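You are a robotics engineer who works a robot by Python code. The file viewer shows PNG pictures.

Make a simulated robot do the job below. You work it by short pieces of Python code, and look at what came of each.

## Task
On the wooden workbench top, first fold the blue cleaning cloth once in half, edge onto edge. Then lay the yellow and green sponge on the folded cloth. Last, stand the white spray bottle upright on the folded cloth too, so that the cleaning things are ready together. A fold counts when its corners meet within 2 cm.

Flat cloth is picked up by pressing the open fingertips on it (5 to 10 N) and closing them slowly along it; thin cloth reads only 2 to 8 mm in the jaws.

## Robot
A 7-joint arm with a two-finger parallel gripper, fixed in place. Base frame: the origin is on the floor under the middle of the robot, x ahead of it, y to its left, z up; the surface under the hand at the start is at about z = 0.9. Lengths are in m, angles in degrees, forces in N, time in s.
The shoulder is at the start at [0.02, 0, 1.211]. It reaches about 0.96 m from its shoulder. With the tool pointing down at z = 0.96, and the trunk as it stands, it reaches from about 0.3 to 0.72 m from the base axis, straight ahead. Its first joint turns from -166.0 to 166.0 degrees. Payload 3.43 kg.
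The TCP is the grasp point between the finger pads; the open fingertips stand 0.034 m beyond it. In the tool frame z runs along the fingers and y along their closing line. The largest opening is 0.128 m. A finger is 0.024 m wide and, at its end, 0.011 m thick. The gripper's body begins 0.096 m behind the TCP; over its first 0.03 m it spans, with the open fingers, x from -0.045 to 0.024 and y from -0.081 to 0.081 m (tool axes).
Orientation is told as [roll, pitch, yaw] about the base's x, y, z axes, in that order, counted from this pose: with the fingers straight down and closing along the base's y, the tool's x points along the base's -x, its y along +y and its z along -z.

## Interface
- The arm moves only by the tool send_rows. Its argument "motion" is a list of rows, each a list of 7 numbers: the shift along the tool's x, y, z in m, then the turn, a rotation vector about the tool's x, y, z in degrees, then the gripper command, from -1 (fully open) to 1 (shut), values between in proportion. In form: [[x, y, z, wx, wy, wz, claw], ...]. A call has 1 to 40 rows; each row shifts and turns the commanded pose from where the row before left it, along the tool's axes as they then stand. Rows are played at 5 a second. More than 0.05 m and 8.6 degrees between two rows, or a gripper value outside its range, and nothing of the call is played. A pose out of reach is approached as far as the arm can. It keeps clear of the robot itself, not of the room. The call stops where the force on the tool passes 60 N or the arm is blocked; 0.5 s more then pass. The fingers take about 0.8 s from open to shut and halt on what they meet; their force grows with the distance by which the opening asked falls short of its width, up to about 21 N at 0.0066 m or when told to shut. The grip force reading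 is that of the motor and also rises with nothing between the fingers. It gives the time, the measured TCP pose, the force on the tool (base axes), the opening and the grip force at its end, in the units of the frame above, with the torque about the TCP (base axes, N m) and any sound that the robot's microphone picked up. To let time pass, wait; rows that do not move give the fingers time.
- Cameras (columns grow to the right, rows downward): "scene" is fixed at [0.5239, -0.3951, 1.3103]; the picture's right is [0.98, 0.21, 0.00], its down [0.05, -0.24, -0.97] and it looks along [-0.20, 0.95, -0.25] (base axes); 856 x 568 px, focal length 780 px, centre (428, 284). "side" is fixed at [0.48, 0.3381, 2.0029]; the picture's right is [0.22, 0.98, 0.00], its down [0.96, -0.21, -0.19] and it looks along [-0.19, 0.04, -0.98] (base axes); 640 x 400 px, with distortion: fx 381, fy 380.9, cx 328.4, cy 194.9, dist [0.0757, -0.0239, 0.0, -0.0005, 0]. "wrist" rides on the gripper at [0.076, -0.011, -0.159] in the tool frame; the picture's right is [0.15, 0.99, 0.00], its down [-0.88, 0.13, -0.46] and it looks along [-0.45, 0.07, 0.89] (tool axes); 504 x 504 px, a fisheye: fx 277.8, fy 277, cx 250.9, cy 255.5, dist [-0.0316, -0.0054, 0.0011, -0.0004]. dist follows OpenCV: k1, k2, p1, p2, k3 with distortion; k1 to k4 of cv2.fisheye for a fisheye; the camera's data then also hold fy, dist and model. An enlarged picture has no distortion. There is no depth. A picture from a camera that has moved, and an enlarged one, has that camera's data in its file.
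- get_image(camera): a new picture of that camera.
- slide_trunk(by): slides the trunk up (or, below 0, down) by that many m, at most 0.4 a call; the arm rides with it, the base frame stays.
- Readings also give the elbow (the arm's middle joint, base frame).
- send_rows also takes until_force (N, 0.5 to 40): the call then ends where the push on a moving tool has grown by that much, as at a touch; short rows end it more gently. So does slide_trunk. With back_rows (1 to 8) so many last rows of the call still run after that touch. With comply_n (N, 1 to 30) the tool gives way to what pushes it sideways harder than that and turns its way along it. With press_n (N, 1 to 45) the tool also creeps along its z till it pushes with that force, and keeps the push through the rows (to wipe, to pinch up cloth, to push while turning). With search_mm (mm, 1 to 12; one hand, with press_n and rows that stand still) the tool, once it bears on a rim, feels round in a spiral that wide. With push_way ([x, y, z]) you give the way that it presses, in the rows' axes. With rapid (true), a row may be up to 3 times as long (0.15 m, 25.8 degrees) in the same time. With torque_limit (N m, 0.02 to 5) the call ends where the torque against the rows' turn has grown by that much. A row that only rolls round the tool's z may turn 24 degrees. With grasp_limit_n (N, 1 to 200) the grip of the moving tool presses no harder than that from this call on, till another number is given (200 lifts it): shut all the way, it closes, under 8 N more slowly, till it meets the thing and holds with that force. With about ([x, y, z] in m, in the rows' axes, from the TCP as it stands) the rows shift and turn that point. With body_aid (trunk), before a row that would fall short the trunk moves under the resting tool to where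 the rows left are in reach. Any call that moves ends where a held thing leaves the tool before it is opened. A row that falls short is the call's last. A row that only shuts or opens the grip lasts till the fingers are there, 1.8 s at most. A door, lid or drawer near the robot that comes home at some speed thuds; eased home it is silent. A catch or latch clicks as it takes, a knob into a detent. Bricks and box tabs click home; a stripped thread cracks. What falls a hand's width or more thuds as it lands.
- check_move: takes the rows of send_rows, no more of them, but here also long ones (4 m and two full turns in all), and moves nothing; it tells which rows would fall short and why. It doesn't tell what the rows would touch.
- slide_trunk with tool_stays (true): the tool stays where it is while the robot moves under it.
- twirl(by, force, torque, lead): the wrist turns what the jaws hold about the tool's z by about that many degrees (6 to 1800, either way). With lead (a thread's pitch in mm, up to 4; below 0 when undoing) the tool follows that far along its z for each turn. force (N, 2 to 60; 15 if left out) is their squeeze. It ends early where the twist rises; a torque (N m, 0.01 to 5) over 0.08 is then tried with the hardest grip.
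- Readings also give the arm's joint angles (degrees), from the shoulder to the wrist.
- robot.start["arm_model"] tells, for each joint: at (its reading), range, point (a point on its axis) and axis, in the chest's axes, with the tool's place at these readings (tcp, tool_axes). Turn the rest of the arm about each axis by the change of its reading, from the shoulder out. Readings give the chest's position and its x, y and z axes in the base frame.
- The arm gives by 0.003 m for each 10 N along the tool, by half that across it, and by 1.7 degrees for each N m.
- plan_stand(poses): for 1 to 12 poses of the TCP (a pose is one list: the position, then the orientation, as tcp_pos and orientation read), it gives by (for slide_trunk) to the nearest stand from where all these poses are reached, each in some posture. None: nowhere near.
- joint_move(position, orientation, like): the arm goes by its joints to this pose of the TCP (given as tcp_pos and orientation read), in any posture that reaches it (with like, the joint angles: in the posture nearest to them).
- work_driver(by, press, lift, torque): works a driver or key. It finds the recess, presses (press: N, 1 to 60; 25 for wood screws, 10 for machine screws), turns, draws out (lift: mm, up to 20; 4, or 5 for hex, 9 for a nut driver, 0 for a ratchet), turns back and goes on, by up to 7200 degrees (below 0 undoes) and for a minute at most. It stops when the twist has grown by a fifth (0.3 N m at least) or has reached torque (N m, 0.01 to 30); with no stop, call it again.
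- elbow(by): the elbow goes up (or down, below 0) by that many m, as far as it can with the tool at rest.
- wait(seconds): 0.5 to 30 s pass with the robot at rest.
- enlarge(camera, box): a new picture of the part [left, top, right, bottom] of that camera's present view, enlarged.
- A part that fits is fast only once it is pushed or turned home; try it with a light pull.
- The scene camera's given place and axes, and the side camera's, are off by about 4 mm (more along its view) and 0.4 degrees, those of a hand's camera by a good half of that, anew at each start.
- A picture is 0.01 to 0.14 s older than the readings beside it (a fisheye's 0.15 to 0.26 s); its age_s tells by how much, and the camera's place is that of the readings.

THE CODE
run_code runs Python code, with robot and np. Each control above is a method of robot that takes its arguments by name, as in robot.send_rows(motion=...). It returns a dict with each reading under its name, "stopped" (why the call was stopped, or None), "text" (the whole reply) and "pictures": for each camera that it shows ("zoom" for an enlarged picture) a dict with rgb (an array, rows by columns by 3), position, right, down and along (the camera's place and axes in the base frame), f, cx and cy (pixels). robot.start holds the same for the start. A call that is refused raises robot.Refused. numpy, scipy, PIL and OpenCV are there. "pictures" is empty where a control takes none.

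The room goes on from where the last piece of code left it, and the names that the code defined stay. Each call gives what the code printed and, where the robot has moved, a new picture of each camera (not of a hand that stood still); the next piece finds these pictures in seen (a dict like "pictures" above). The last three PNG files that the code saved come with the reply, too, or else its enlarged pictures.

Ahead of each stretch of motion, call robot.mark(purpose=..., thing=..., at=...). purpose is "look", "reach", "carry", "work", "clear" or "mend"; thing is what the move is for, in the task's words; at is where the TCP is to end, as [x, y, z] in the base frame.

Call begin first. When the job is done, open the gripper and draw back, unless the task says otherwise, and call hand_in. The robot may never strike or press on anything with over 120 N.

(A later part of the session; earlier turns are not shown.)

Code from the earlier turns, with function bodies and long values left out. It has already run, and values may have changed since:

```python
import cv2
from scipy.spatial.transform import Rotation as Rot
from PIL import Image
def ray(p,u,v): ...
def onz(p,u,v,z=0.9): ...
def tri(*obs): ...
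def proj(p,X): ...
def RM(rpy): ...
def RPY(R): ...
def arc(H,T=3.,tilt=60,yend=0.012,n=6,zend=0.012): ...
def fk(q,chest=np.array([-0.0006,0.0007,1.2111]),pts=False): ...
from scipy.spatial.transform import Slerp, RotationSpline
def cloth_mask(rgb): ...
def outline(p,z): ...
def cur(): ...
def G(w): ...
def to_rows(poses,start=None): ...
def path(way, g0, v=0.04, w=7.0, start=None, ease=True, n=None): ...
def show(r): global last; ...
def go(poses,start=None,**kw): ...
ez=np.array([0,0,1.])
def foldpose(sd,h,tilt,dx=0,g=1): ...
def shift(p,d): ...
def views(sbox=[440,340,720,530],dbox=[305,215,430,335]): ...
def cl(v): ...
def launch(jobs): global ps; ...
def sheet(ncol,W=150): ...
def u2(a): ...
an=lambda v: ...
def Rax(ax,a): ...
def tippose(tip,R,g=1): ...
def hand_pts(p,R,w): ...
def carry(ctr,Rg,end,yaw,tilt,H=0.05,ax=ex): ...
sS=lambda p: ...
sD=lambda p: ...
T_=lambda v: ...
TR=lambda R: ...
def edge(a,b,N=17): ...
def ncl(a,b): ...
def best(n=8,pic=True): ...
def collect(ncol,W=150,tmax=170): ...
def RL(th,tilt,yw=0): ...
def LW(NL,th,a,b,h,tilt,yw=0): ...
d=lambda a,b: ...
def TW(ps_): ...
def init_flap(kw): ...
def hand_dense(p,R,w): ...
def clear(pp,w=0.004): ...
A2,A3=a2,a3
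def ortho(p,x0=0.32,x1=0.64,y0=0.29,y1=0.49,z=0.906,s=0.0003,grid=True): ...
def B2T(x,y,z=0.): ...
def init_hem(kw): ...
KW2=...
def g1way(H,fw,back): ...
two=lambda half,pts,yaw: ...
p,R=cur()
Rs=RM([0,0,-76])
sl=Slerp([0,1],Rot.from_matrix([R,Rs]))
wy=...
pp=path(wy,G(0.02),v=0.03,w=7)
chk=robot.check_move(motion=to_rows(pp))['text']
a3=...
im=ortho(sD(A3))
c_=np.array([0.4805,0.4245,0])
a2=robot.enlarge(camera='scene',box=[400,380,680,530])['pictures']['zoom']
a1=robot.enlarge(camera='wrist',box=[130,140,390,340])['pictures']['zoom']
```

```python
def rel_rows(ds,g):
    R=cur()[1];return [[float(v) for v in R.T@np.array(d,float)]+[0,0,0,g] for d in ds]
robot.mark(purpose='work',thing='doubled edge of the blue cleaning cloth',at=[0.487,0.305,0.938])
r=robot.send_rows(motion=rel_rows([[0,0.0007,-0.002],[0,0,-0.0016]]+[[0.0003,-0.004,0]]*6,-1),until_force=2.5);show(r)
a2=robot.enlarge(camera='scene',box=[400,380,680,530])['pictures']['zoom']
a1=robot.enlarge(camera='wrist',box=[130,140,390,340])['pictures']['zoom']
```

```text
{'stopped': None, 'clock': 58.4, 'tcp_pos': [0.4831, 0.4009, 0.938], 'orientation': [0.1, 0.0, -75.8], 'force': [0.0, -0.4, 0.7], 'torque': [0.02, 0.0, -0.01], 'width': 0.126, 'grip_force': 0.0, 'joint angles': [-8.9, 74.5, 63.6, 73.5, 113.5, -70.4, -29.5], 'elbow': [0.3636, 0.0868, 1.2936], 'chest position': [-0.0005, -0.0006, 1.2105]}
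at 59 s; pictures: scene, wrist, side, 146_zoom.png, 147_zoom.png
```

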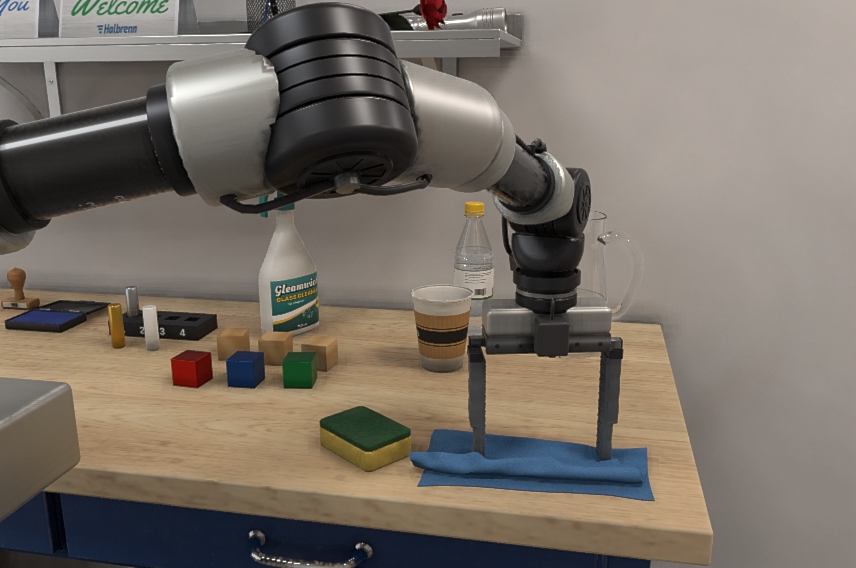

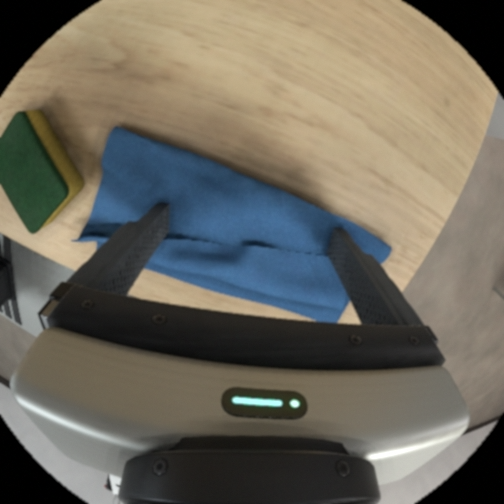

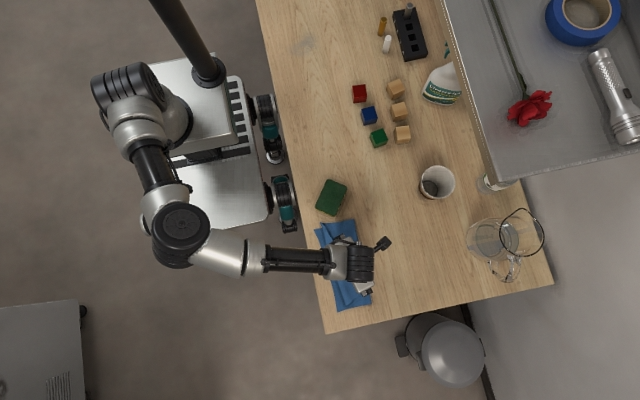

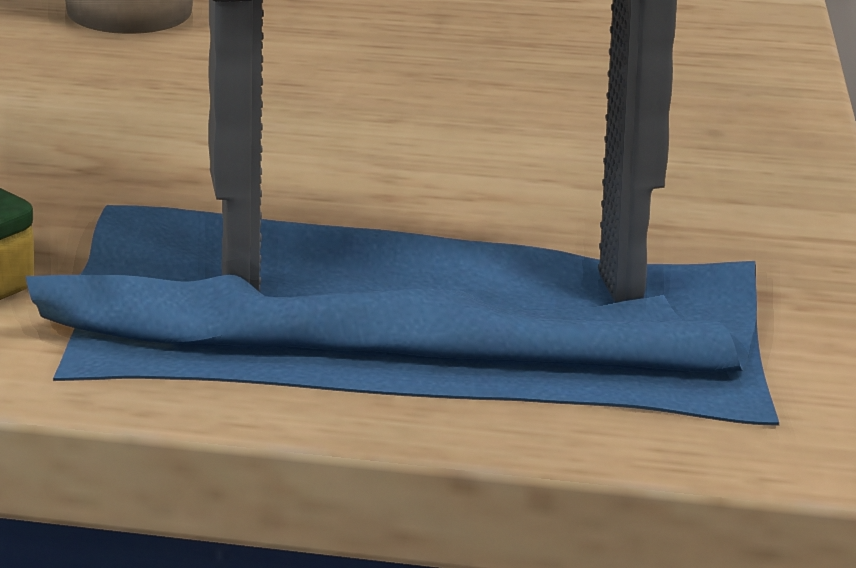

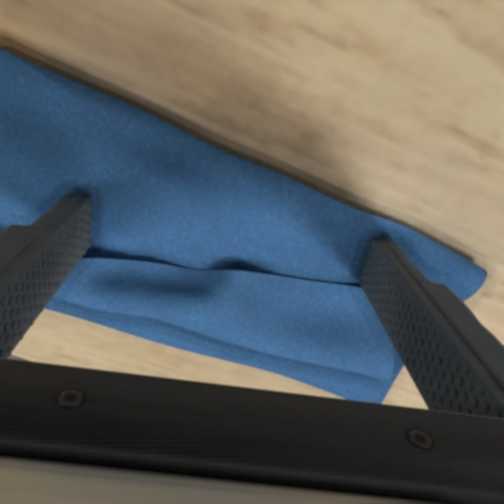

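```python
def stroke(d,yaw,n,g,**kw):
    p,R=cur();pp=[(p+np.array(d)*k/n,Rax(ez,yaw*k/n)@R,g) for k in range(1,n+1)];return go(pp,**kw)
r=stroke([0.002,-0.034,0],-7,8,-1,until_force=2.5)
a2=robot.enlarge(camera='scene',box=[400,390,680,540])['pictures']['zoom']
a1=robot.enlarge(camera='wrist',box=[90,120,410,340])['pictures']['zoom']
```

```text
{'stopped': None, 'clock': 60.6, 'tcp_pos': [0.4852, 0.3664, 0.9375], 'orientation': [0.0, 0.1, -83.0], 'force': [0.0, 0.2, 0.1], 'torque': [0.01, 0.0, 0.01], 'width': 0.126, 'grip_force': 0.0, 'joint angles': [-4.1, 72.5, 62.9, 79.2, 114.1, -68.1, -22.7], 'elbow': [0.3671, 0.0536, 1.3029], 'chest position': [-0.0005, -0.0006, 1.2105]}
at 61 s; pictures: scene, wrist, side, 150_zoom.png, 151_zoom.png
```

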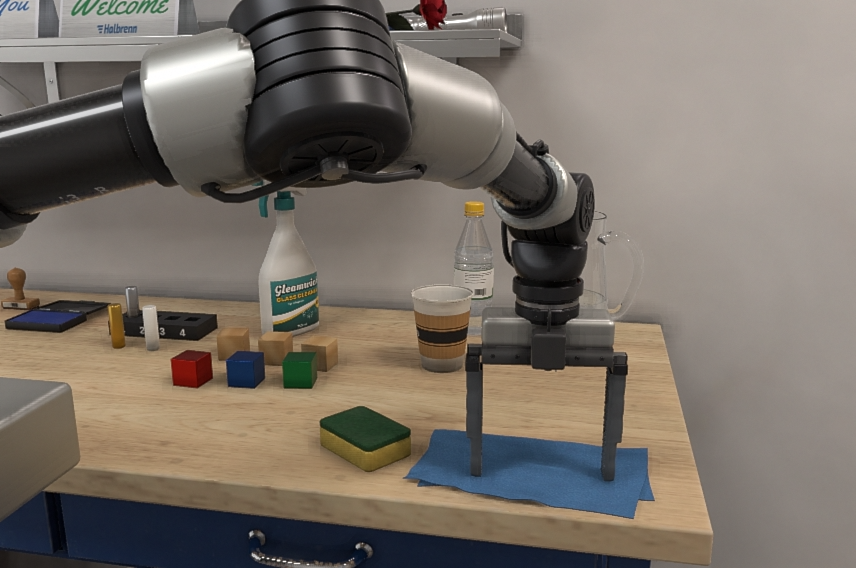

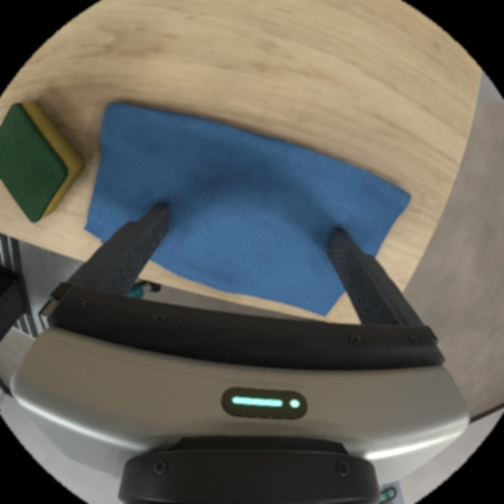

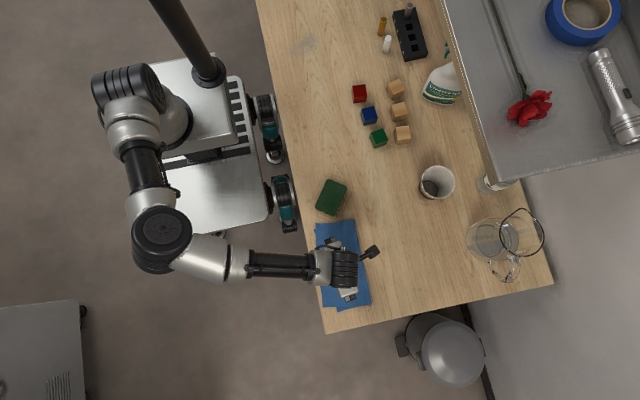

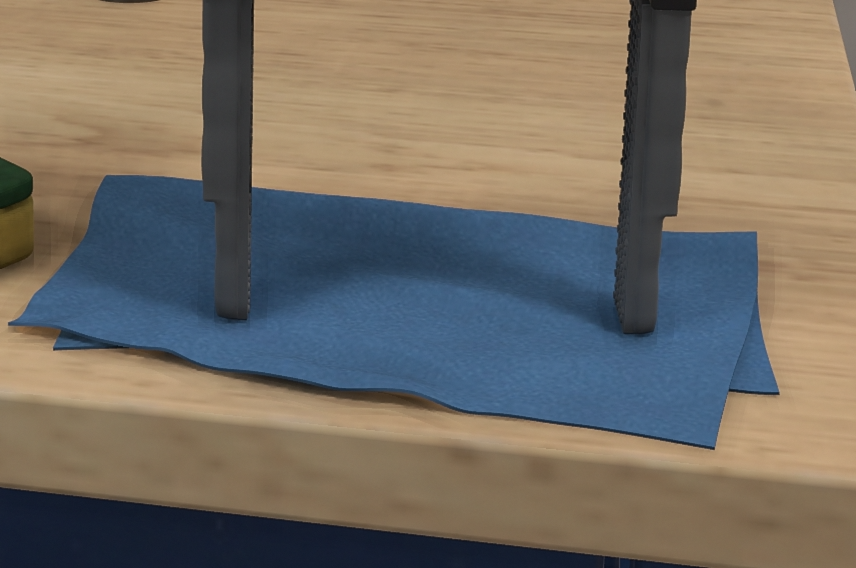

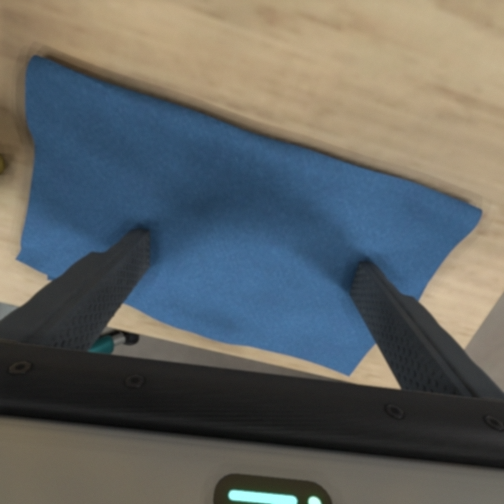

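```python
a3=robot.enlarge(camera='side',box=[300,210,410,325])['pictures']['zoom']
for n,ob in dict(L=[(sS(a2),9,324),(a1,17,259)],NL=[(sS(a2),54,349),(a1,48,277)],R=[(sS(a2),714,447),(a1,349,375)],AL=[(sS(a2),106,176),(a1,34,55)],AR=[(sS(a2),757,232),(a1,482,210)]).items():print(n,tri(*ob))
print('NR',onz(sS(a2),778,393,.9012))
Image.fromarray(ortho(sD(a3),y0=0.28,y1=0.47,z=0.903)).save('top.png')
```

```text
L (array([0.3444, 0.3318, 0.901 ]), [0.0005580988192755209, 0.0005580988192754942])
NL (array([0.362 , 0.3229, 0.8985]), [0.00012941368753358867, 0.0001294136875336885])
R (array([0.5782, 0.3014, 0.9003]), [0.0011662736622834796, 0.0011662736622834837])
AL (array([0.3576, 0.4422, 0.9066]), [0.0020637487172423257, 0.002063748717242293])
AR (array([0.5981, 0.4347, 0.9113]), [0.001614064533579641, 0.0016140645335795988])
NR [0.6011 0.3389 0.9012]
at 61 s; pictures: top.png
```

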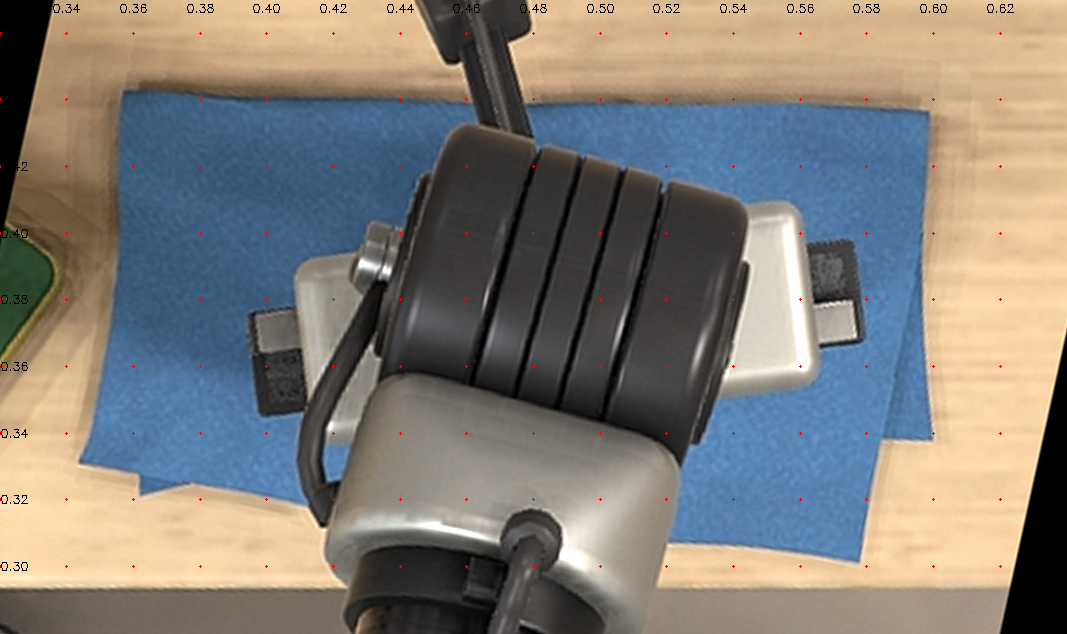

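```python
s6=open('toy6.py').read()+r'''
def init_skew(kw):
    c=Cloth(**kw);N=c.N;I=c.I;X=c.x0.copy();d=X[I[0,-1]]-X[I[0,0]];nl=B2T(.362,.3225);nr=B2T(.6005,.3385)
    X=(X-X[I[0,0]])@Rz(np.degrees(np.arctan2(*(nr-nl)[1::-1])-np.arctan2(d[1],d[0]))).T+nl;x=X.copy()
    a=B2T(.357,.4455);b=B2T(.599,.4405);t=(b-a)/np.linalg.norm(b-a);n=np.array([-t[1],t[0],0]);dd=(x-a)@n;top=dd>0
    x[top]-=2*dd[top][:,None]*n;x[:,2]=np.where(top,0.003+0.006*np.exp(-dd/0.02),0.002*np.exp(dd/0.008))
    c.x=x;c.pin=None;hold=np.r_[I[0],I[-1,-1],I[-1,0]];xh=x[hold].copy();xh[-2:]=[B2T(.578,.3014),B2T(.3444,.3315)]
    for t in range(25):c.step(0.02,hold,xh);c.v*=.3
    for t in range(15):c.step(0.02);c.v*=.5
    c.settle(0.4,hold=False);return c
'''
open('toy6.py','w').write(s6);open('job.py','w').write(open('job.py').read() if False else r'''
import sys
from toy6 import *
jobs=pickle.load(open('jobs.pk','rb'));w=int(sys.argv[1]);out={};cache={}
for j,(kw,code) in enumerate(jobs):
    if j%2!=w:continue
    if str(kw) not in cache:cache[str(kw)]=init_skew(kw)
    c=copy.deepcopy(cache[str(kw)]);sn=[c.x.copy()];log=[];I=c.I;N=c.N
    def rel():c.pin=None;c.settle(0.6,hold=False);sn.append(c.x.copy());log.append(c.err());log.append(np.round(1000*(c.x[I[0,-1],:2]-sn[0][I[0,-1],:2])).tolist())
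    def hold(pin):c.pin=pin;c.p=c.x[pin].mean(0);c.loc=c.x[pin]-c.p;c.R=np.eye(3)
    def pleat(i0):
        pin=I[N-2:,i0-1:i0+2].ravel();hold(pin);d=c.x[I[-1,i0+1]]-c.x[I[-1,i0-1]];A=Rz(np.degrees(np.arctan2(d[1],d[0])));xs=c.x[pin].copy()
        loc=np.array([[(i-1)*0.003,(.5-j)*c.h,0.0145 if i==1 else 0] for j in range(2) for i in range(3)])@A.T
        for t in np.linspace(0,1,25)[1:]:c.step(0.02,pin,xs+(c.p+loc-xs)*t+[0,0,1]*loc*np.sin(t*np.pi)*.3)
        c.loc=loc
    def mv(way):
        p=c.p.copy();c.move([(p+Rz(-5)@np.array(d[:3])/1000,Rz(d[3])@Rx(d[4])) for d in way],v=0.05,w=30);c.settle(0.2);sn.append(c.x.copy())
    exec(code);out[j]=(log,[x-[-0.01,-0.05,0] for x in sn],c.T)
pickle.dump(out,open('out%d.pk'%w,'wb'))
''')
CS=["hold(I[N-2:,N-2:].ravel());mv([(21,36,0,11,0)]);rel()",
    "pleat(15);mv([(0,0,25,0,0),(21,36,30,11,0),(21,36,2,11,0)]);rel()",
    "pleat(15);mv([(3,15,50,0,-15),(18,55,65,11,-25),(21,36,2,11,0)]);rel()",
    "pleat(13);mv([(3,15,50,0,-15),(18,50,65,11,-25),(22,31,2,11,0)]);rel()",
    "pleat(15);mv([(3,25,70,0,-25),(15,80,95,11,-45),(21,50,35,11,-15),(21,36,2,11,0)]);rel()",
    "pleat(11);mv([(3,15,50,0,-15),(18,45,65,11,-25),(22,25,2,11,0)]);rel()"]
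launch([(KW2[k],q) for q in CS for k in(1,4,5,11)]);o=collect(12,W=125,tmax=178)
```

```text
0 [[[-14, 4], [-13, -25], [-12, -29]], [13.0, 23.0]]
1 [[[0, -15], [1, -30], [1, -19]], [6.0, 11.0]]
2 [[[-11, 0], [-10, -27], [-9, -29]], [13.0, 22.0]]
3 [[[-16, 6], [-14, -25], [-13, -30]], [16.0, 27.0]]
4 [[[9, -25], [11, -27], [8, 4]], [8.0, 6.0]]
5 [[[18, -28], [19, -25], [-3, 8]], [3.0, -3.0]]
6 [[[15, -26], [16, -26], [-2, 14]], [7.0, 0.0]]
7 [[[-12, 1], [-10, -27], [-9, -30]], [29.0, 21.0]]
8 [[[17, -27], [18, -28], [14, 5]], [10.0, 8.0]]
9 [[[23, -28], [23, -20], [-1, 26]], [5.0, -2.0]]
10 [[[23, -28], [23, -20], [15, 10]], [7.0, -0.0]]
11 [[[-11, -2], [-6, -29], [-23, -16]], [38.0, 31.0]]
12 [[[22, -27], [22, -23], [-44, 4]], [8.0, 9.0]]
13 [[[25, -28], [25, -17], [-29, 19]], [4.0, -0.0]]
14 [[[21, -27], [21, -22], [-27, 11]], [8.0, 6.0]]
15 [[[8, -19], [10, -30], [-29, -31]], [30.0, 39.0]]
16 [[[23, -27], [23, -23], [1, 1]], [15.0, 9.0]]
17 [[[48, -52], [44, -24], [12, 14]], [10.0, -2.0]]
18 [[[34, -33], [33, -17], [3, 9]], [11.0, -4.0]]
19 [[[-5, -8], [-2, -30], [-62, -12]], [50.0, 24.0]]
20 [[[19, -27], [19, -24], [-69, -18]], [7.0, 10.0]]
21 [[[6, -19], [7, -30], [-59, -33]], [17.0, 27.0]]
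22 [[[8, -21], [10, -29], [-74, -36]], [16.0, 31.0]]
23 [[[21, -24], [21, -23], [-61, -35]], [19.0, 34.0]]
at 61 s; pictures: sim1.png
```

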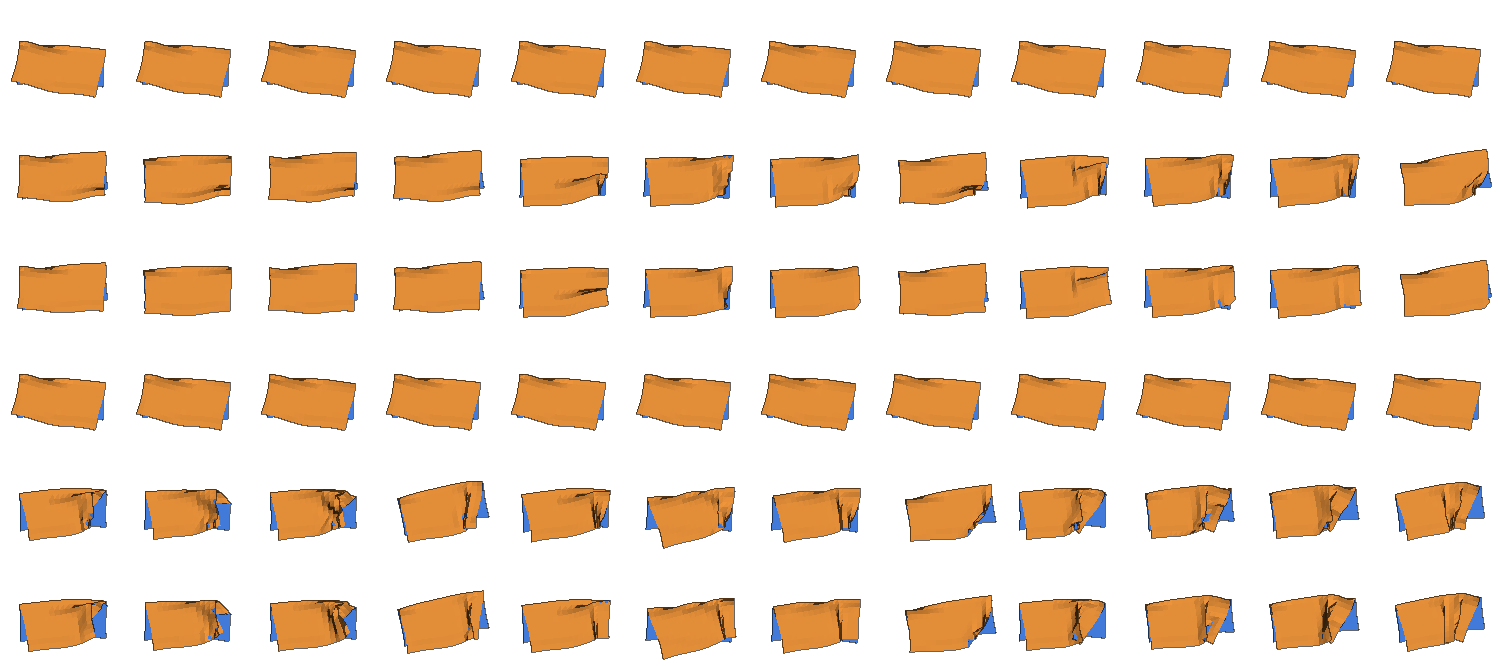

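```python
ANC='''
mvp=%s;anc=I[1:3,-1];xa=c.x[anc].copy();xm=c.x[mvp].copy();d=Rz(-5)@np.array(%s)/1000
for t in np.linspace(0,1,70)[1:]:c.step(0.02,np.r_[mvp,anc],np.r_[xm+d*t,xa])
for t in range(10):c.step(0.02,np.r_[mvp,anc],np.r_[xm+d,xa])
sn.append(c.x.copy());rel()
'''
CS=[ANC%a for a in [("I[N-2:,N-2:].ravel()",(20,37,0)),("I[N-2:,N-2:].ravel()",(8,40,0)),("I[N-2:,N-4:N-2].ravel()",(22,34,0)),("I[10:12,N-3:N-1].ravel()",(5,36,0)),("I[10:12,N-4:N-2].ravel()",(-8,34,0)),("I[11:13,N-3:N-1].ravel()",(0,44,0))]]
launch([(KW2[k],q) for q in CS for k in(1,4,5,11)]);o=collect(12,W=125,tmax=178)
```

```text
0 [[[-9, 1], [-10, -26], [-8, -24]], [3.0, 3.0]]
1 [[[7, -23], [8, -30], [8, -10]], [1.0, 1.0]]
2 [[[3, -15], [4, -27], [5, -11]], [2.0, 1.0]]
3 [[[-9, 0], [-9, -26], [-7, -23]], [5.0, 4.0]]
4 [[[-15, 8], [-17, -23], [-17, -28]], [2.0, 3.0]]
5 [[[-8, -2], [-8, -25], [-7, -21]], [1.0, 1.0]]
6 [[[-10, 3], [-9, -19], [-8, 9]], [1.0, 2.0]]
7 [[[-15, 7], [-13, -19], [-10, 3]], [2.0, 4.0]]
8 [[[-6, -2], [-7, -27], [-4, -21]], [4.0, 4.0]]
9 [[[10, -25], [11, -29], [11, -6]], [1.0, 1.0]]
10 [[[6, -14], [7, -23], [8, -3]], [2.0, 2.0]]
11 [[[-7, -1], [-7, -26], [-5, -21]], [7.0, 6.0]]
12 [[[-2, 7], [-1, -9], [0, 5]], [2.0, 3.0]]
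13 [[[1, 8], [1, -4], [2, 8]], [0.0, 1.0]]
14 [[[-1, 11], [-1, -5], [-1, 5]], [0.0, 1.0]]
15 [[[-2, 7], [-1, -8], [0, 5]], [2.0, 3.0]]
16 [[[-12, 8], [-10, -16], [-7, 5]], [1.0, 4.0]]
17 [[[-4, 7], [-5, -11], [-4, -4]], [1.0, 2.0]]
18 [[[-6, 11], [-7, -9], [-6, -4]], [0.0, 2.0]]
19 [[[-12, 9], [-10, -14], [-9, 4]], [2.0, 5.0]]
20 [[[-3, 10], [-2, -3], [-2, 11]], [2.0, 4.0]]
21 [[[4, 9], [4, -1], [5, 15]], [-1.0, 1.0]]
22 [[[0, 12], [0, -1], [0, 10]], [-0.0, 1.0]]
23 [[[-2, 10], [-2, -5], [-1, 8]], [1.0, 3.0]]
at 61 s; pictures: sim1.png
```

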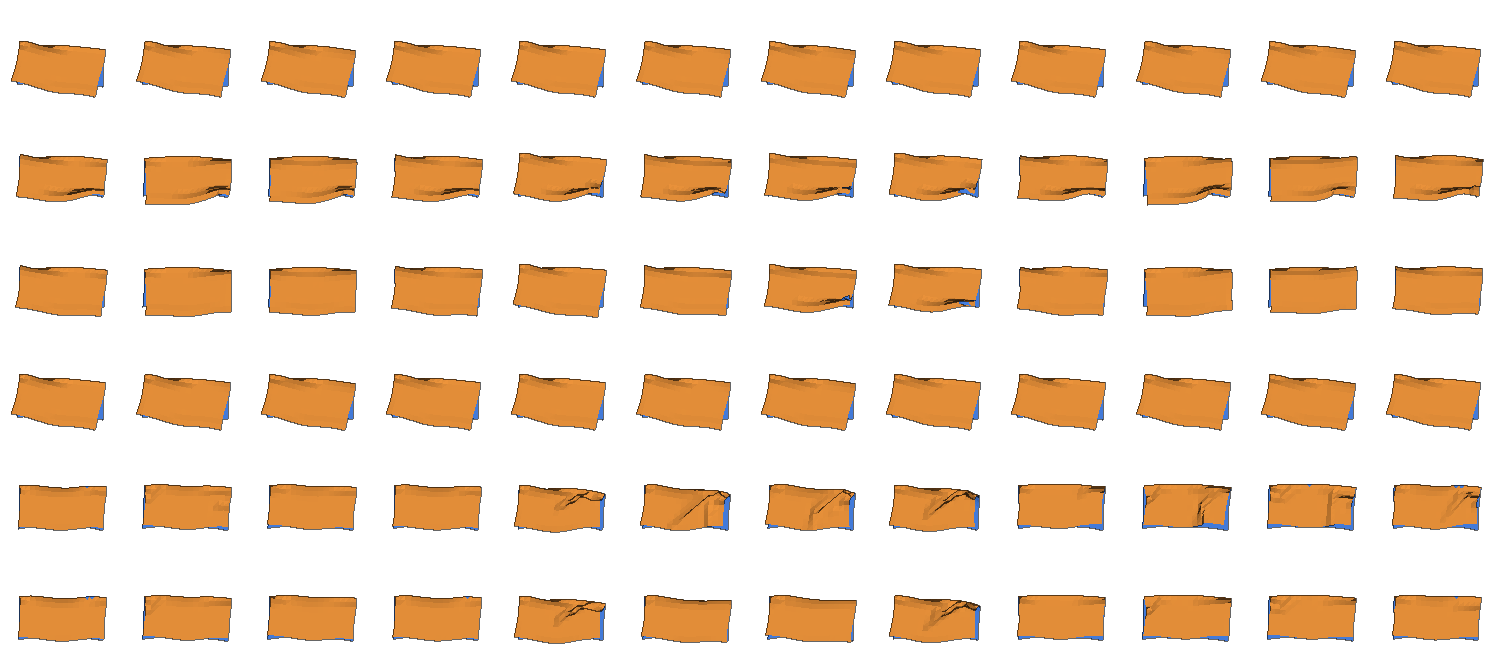

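```python
p,R=cur();AL=np.array([0.357,0.443,0])
def about(p,R,c,a,g,n,shift=(0,0,0)):
    return [(np.r_[c[:2],p[2]]+Rax(ez,a*k/n)@(p-np.r_[c[:2],p[2]])+np.array(shift)*k/n,Rax(ez,a*k/n)@R,g) for k in range(1,n+1)]
pp=about(p,R,AL,4.5,-1,5)
robot.mark(purpose='work',thing='top half of the blue cleaning cloth',at=[float(v) for v in pp[-1][0]])
r=go([(p,R,-1)]*4+pp,press_n=5)
a2=robot.enlarge(camera='scene',box=[400,390,680,540])['pictures']['zoom']
a3=robot.enlarge(camera='side',box=[300,210,410,325])['pictures']['zoom']
Image.fromarray(ortho(sD(a3),y0=0.28,y1=0.48,z=0.903)).save('top.png');Image.fromarray(a2['rgb']).save('s.png')
```

```text
{'stopped': None, 'clock': 63.0, 'tcp_pos': [0.4902, 0.377, 0.9359], 'orientation': [0.0, 0.2, -78.6], 'force': [-1.0, -1.3, 4.3], 'torque': [-0.03, 0.02, -0.05], 'width': 0.126, 'grip_force': 0.0, 'joint angles': [-5.7, 73.7, 63.2, 76.0, 113.8, -69.2, -28.1], 'elbow': [0.3656, 0.0663, 1.2974], 'chest position': [-0.0008, -0.0008, 1.2105]}
at 63 s; pictures: scene, wrist, side, top.png, s.png
```

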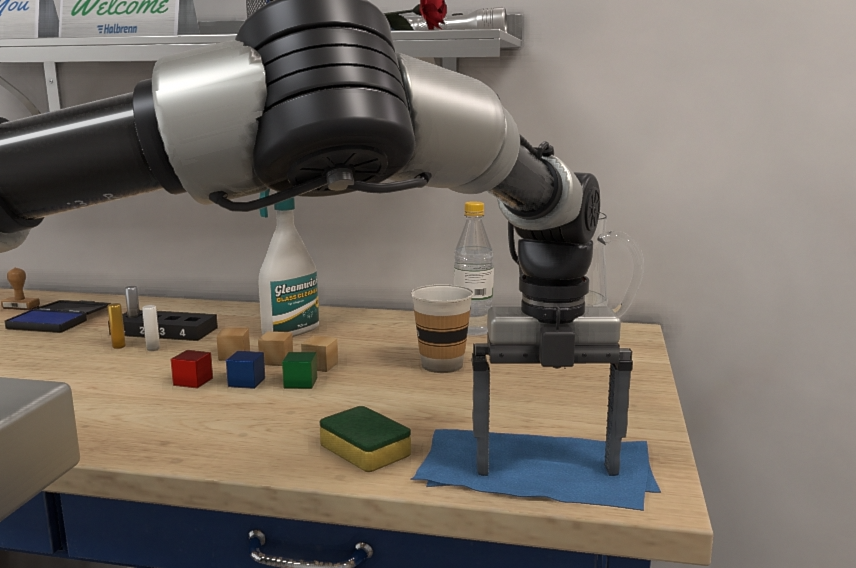

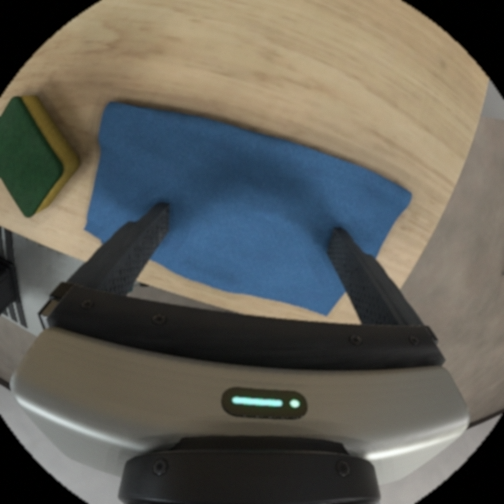

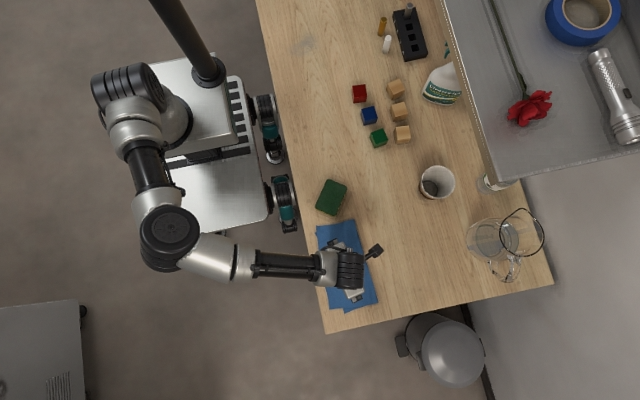

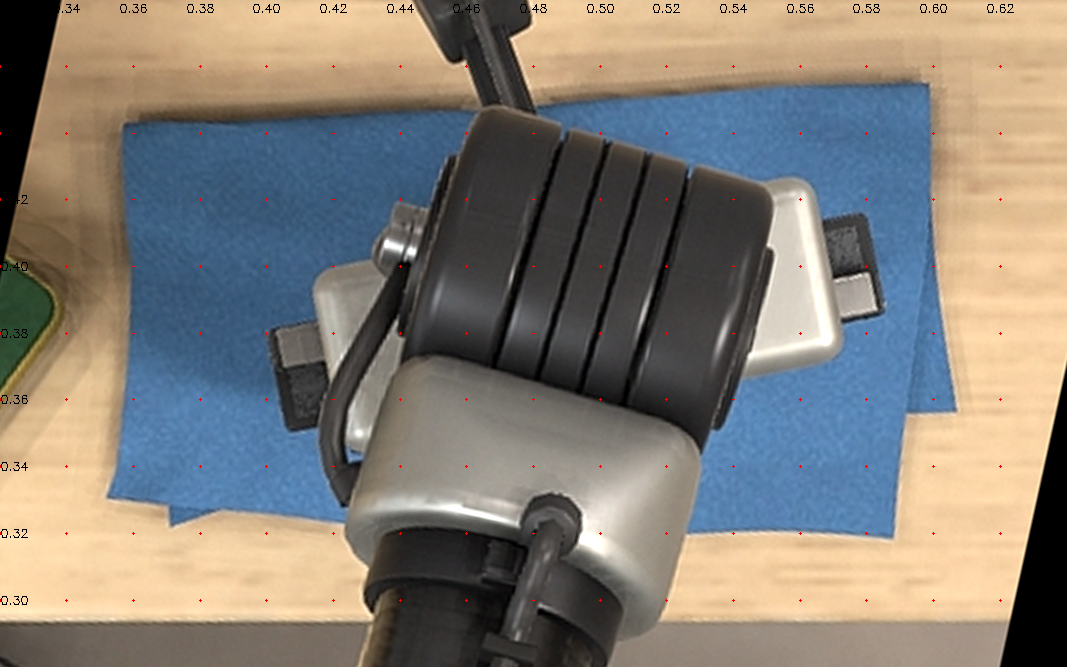

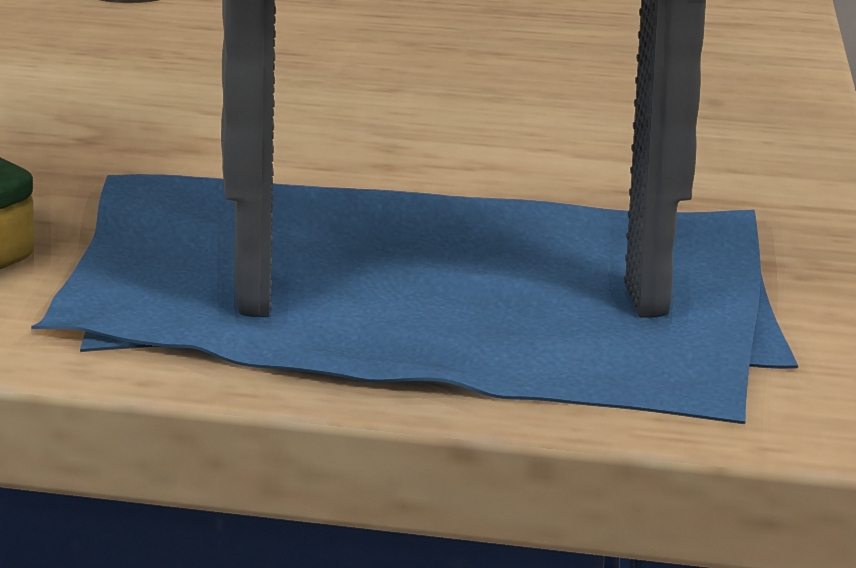

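```python
p,R=cur();Rsp=RM([1.4,-5,11]);g33=G(0.033)
M=np.array([0.596,0.3845,0.902]);tcp_c=M-Rsp@[0.010,0,0.034];print(tcp_c)
pp=path([(p+[0.003,0,0.022],R,-1),([0.56,0.385,0.968],RM([0.7,-3,-25]),G(0.06)),(tcp_c+[0,0,0.016],Rsp,g33)],-1,v=0.02,w=7.5)
chk=robot.check_move(motion=to_rows(pp+[(tcp_c,Rsp,g33),(tcp_c+0.018*u2(101),Rsp,G(0.068))]))['text'];print(len(pp),chk)
if 'every row' in chk:
    robot.mark(purpose='reach',thing='right end of the blue cleaning cloth',at=[float(v) for v in tcp_c])
    r=go(pp+[pp[-1]])
    a2=robot.enlarge(camera='scene',box=[560,410,710,520])['pictures']['zoom']
    a1=robot.enlarge(camera='wrist',box=[170,150,340,320])['pictures']['zoom']
```

```text
[0.603  0.385  0.9367]
16 every row is in reach
{'stopped': None, 'clock': 67.0, 'tcp_pos': [0.6046, 0.3864, 0.9505], 'orientation': [1.5, -4.8, 11.3], 'force': [0.1, -0.7, -1.0], 'torque': [0.0, 0.01, 0.01], 'width': 0.0331, 'grip_force': 0.0, 'joint angles': [-11.8, 82.5, 69.9, 47.6, 106.8, -76.2, -134.4], 'elbow': [0.3616, 0.1057, 1.2446], 'chest position': [-0.0005, -0.0006, 1.2105]}
at 67 s; pictures: scene, wrist, side, 160_zoom.png, 161_zoom.png
```

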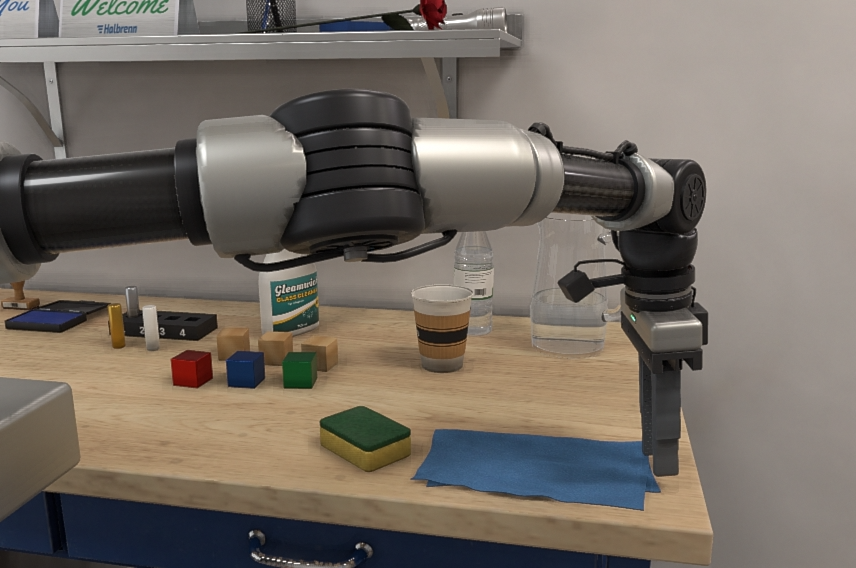

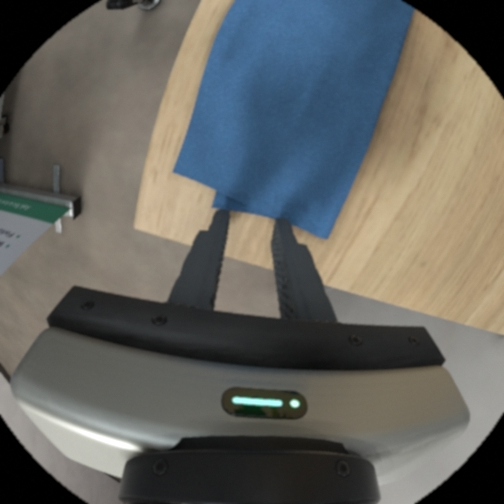

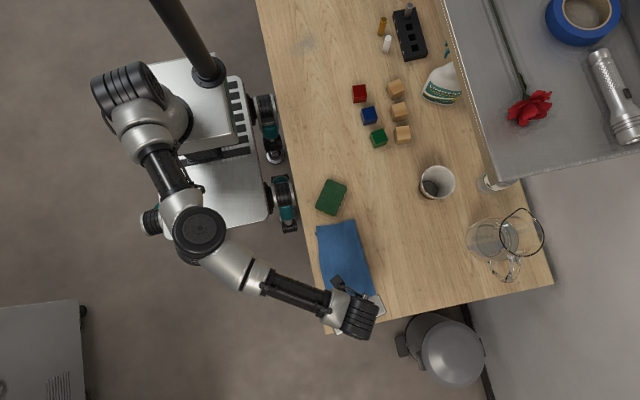

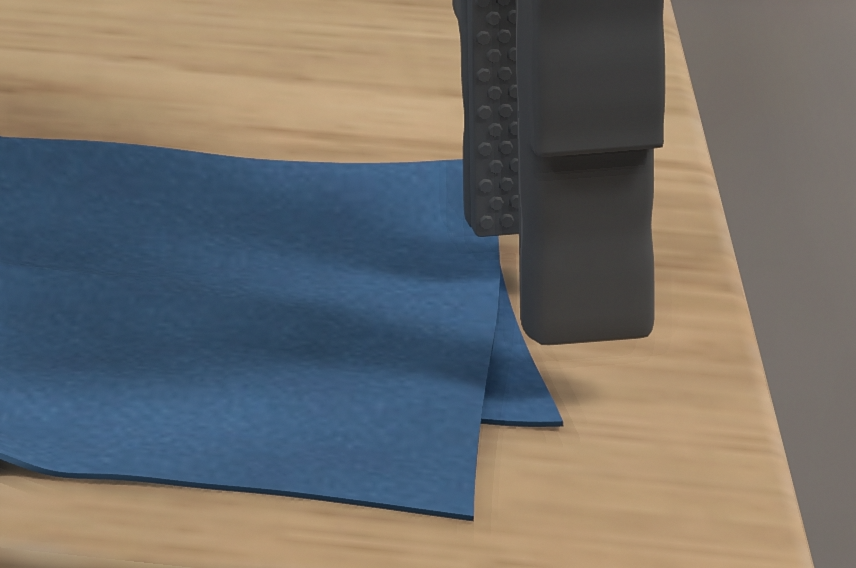

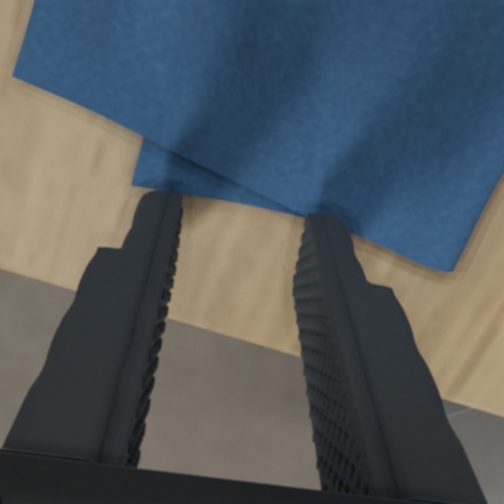

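```python
p,R=cur();zt=(p+R@[0.012,0,0.034])[2];print('tip z',zt)
print('NR',onz(a1,133,185,.9012),'cross',onz(a1,143,138,.902),'R',onz(a1,13,75,.9012),'edge',onz(a1,300,214,.903),onz(a1,355,235,.904),'AR',onz(a1,453,271,.909),'lower edge',onz(a1,200,197,.9012))
print('anchor seen',onz(a1,147,193,zt),onz(a1,181,195,zt),'model',p+R@[0.012,-0.0275,0.034],p+R@[0.012,-0.0165,0.034])
print('mover seen',onz(a1,306,214,zt),onz(a1,340,216,zt),'model',p+R@[0.012,0.0165,0.034],p+R@[0.012,0.0275,0.034])
print('scene: NR',onz(sS(a2),563,424,.9012),'cross',onz(sS(a2),481,421,.902),'apex',onz(sS(a2),499,268,.903))
print('scene pred of tips',proj(sS(a2),[p+R@[0.012,-0.025,0.034],p+R@[-0.012,-0.025,0.034],p+R@[0.012,0.018,0.034]]))
```

```text
tip z 0.9156267187548357
NR [0.6065 0.354  0.9012] cross [0.5919 0.3529 0.902 ] R [0.5871 0.3158 0.9012] edge [0.5983 0.4024 0.903 ] [0.5988 0.42   0.904 ] AR [0.5979 0.4508 0.909 ] lower edge [0.6037 0.3733 0.9012]
anchor seen [0.6013 0.3581 0.9156] [0.5988 0.3668 0.9156] model [0.6009 0.3585 0.9149] [0.5988 0.3693 0.9152]
mover seen [0.5928 0.4008 0.9156] [0.5902 0.4098 0.9156] model [0.5922 0.4017 0.9161] [0.59   0.4124 0.9163]
scene: NR [0.6089 0.3578 0.9012] cross [0.593  0.3542 0.902 ] apex [0.6003 0.4196 0.903 ]
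scene pred of tips [[522.2303 348.6684]
 [644.0851 340.0687]
 [466.5741 242.9756]]
at 67 s; pictures: none, as the robot has not moved
```

```python
r=robot.send_rows(motion=rel_rows([[-0.0005,-0.001,-0.004],[-0.0005,-0.0005,-0.004],[0,0,-0.003],[0,0,-0.002],[0,0,-0.002],[0,0,-0.002],[0,0,-0.002]],g33),until_force=2.5);show(r)
r=robot.send_rows(motion=[[0,0,0,0,0,0,g33]]*4,press_n=4);show(r);print(r['text'])
a2=robot.enlarge(camera='scene',box=[560,410,710,520])['pictures']['zoom']
a1=robot.enlarge(camera='wrist',box=[170,150,340,320])['pictures']['zoom']
```

```text
{'stopped': "stopped in row 7: the force on the tool changed by as much as was asked; the commanded pose now lies on the row's line, as far along as the tool got", 'clock': 68.9, 'tcp_pos': [0.6041, 0.3846, 0.9379], 'orientation': [1.5, -4.8, 11.3], 'force': [-0.9, -0.7, 1.6], 'torque': [0.04, 0.01, -0.01], 'width': 0.0329, 'grip_force': 0.0, 'joint angles': [-11.3, 83.4, 69.5, 48.2, 106.3, -75.0, -134.1], 'elbow': [0.3657, 0.1027, 1.2391], 'chest position': [-0.0005, -0.0006, 1.2104]}
{'stopped': None, 'clock': 69.9, 'tcp_pos': [0.6041, 0.3847, 0.9377], 'orientation': [1.5, -4.8, 11.3], 'force': [0.1, 0.5, 3.4], 'torque': [0.0, 0.03, -0.01], 'width': 0.0329, 'grip_force': 0.1, 'joint angles': [-11.4, 83.5, 69.4, 48.2, 106.3, -74.9, -134.1], 'elbow': [0.3657, 0.1027, 1.2391], 'chest position': [-0.0008, -0.0007, 1.2105]}
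clock: 69.9
tcp_pos: [0.6041, 0.3847, 0.9377]
orientation: [1.5, -4.8, 11.3]
force: [0.1, 0.5, 3.4]
mean force: [0.38, 0.15, 2.49]
torque: [0.0, 0.03, -0.01]
width: 0.0329
grip_force: 0.1
joint angles: [-11.4, 83.5, 69.4, 48.2, 106.3, -74.9, -134.1]
elbow: [0.3657, 0.1027, 1.2391]
joints allow a turn about the tool's z of: [310.0, -30.0]
trunk travel left (down, up): [-0.275, 0.049]
chest position: [-0.0008, -0.0007, 1.2105]
chest axes: [[1.0, 0.0, 0.0003], [0.0, 1.0, 0.0002], [-0.0003, -0.0002, 1.0]]
at 70 s; pictures: scene, wrist, side, 165_zoom.png, 166_zoom.png
```

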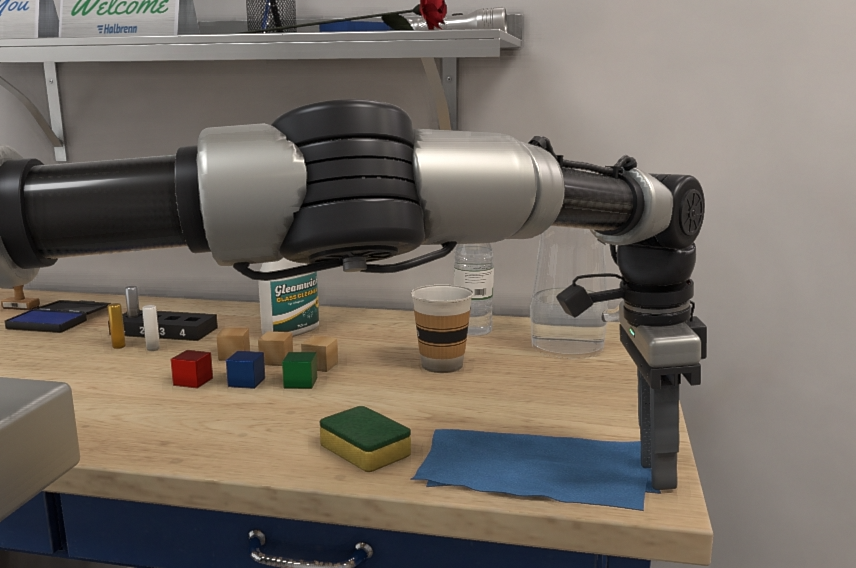

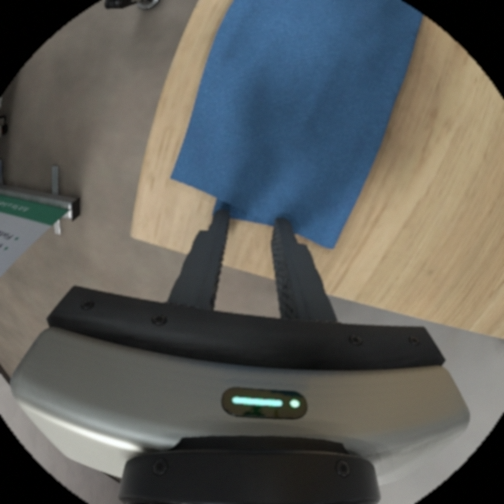

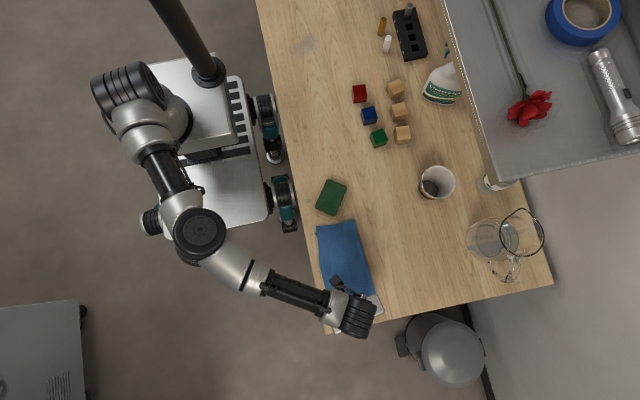

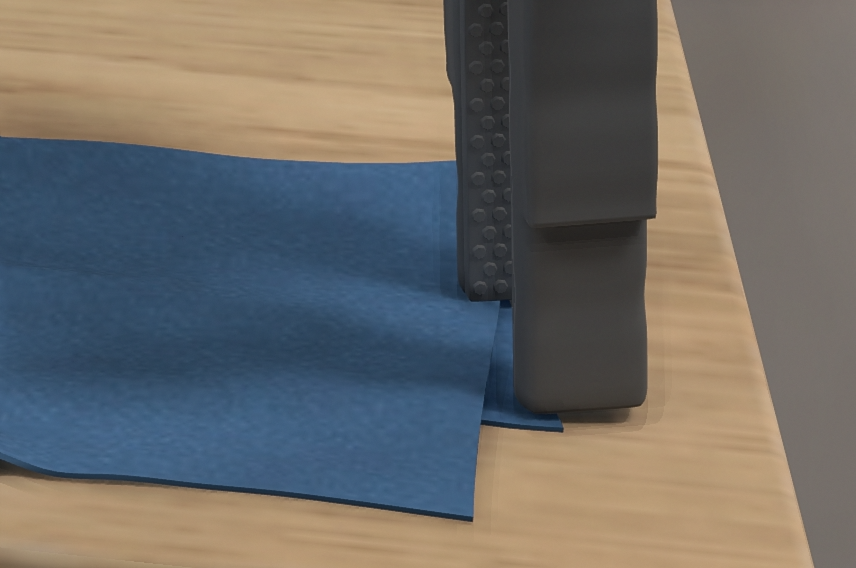

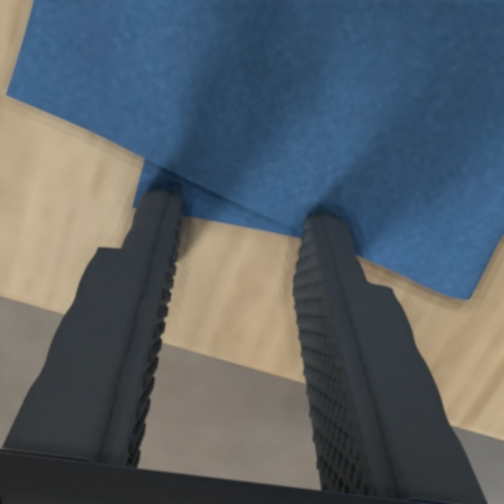

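```python
def spread(w0,dw,n,droll,press):
    p,R=cur();u=u2(101.3);ax=u2(11.3)
    pp=[(p+u*dw/2*k/n,Rax(ax,droll*k/n)@R,G(w0+dw*k/n)) for k in range(1,n+1)]
    return go(pp+[pp[-1]],press_n=press)
robot.mark(purpose='work',thing='top half of the blue cleaning cloth',at=[0.601,0.401,0.9375])
r=spread(0.033,0.016,4,-0.35,4)
a2=robot.enlarge(camera='scene',box=[400,390,690,540])['pictures']['zoom']
a1=robot.enlarge(camera='wrist',box=[150,130,360,320])['pictures']['zoom']
```

```text
{'stopped': None, 'clock': 71.1, 'tcp_pos': [0.6027, 0.3915, 0.9355], 'orientation': [1.0, -4.9, 11.1], 'force': [0.4, -0.9, 4.1], 'torque': [-0.09, 0.02, 0.0], 'width': 0.0486, 'grip_force': 0.1, 'joint angles': [-12.8, 83.8, 69.3, 46.4, 106.2, -75.5, -134.2], 'elbow': [0.3612, 0.1139, 1.2387], 'chest position': [-0.0007, -0.0008, 1.2105]}
at 71 s; pictures: scene, wrist, side, 169_zoom.png, 170_zoom.png
```

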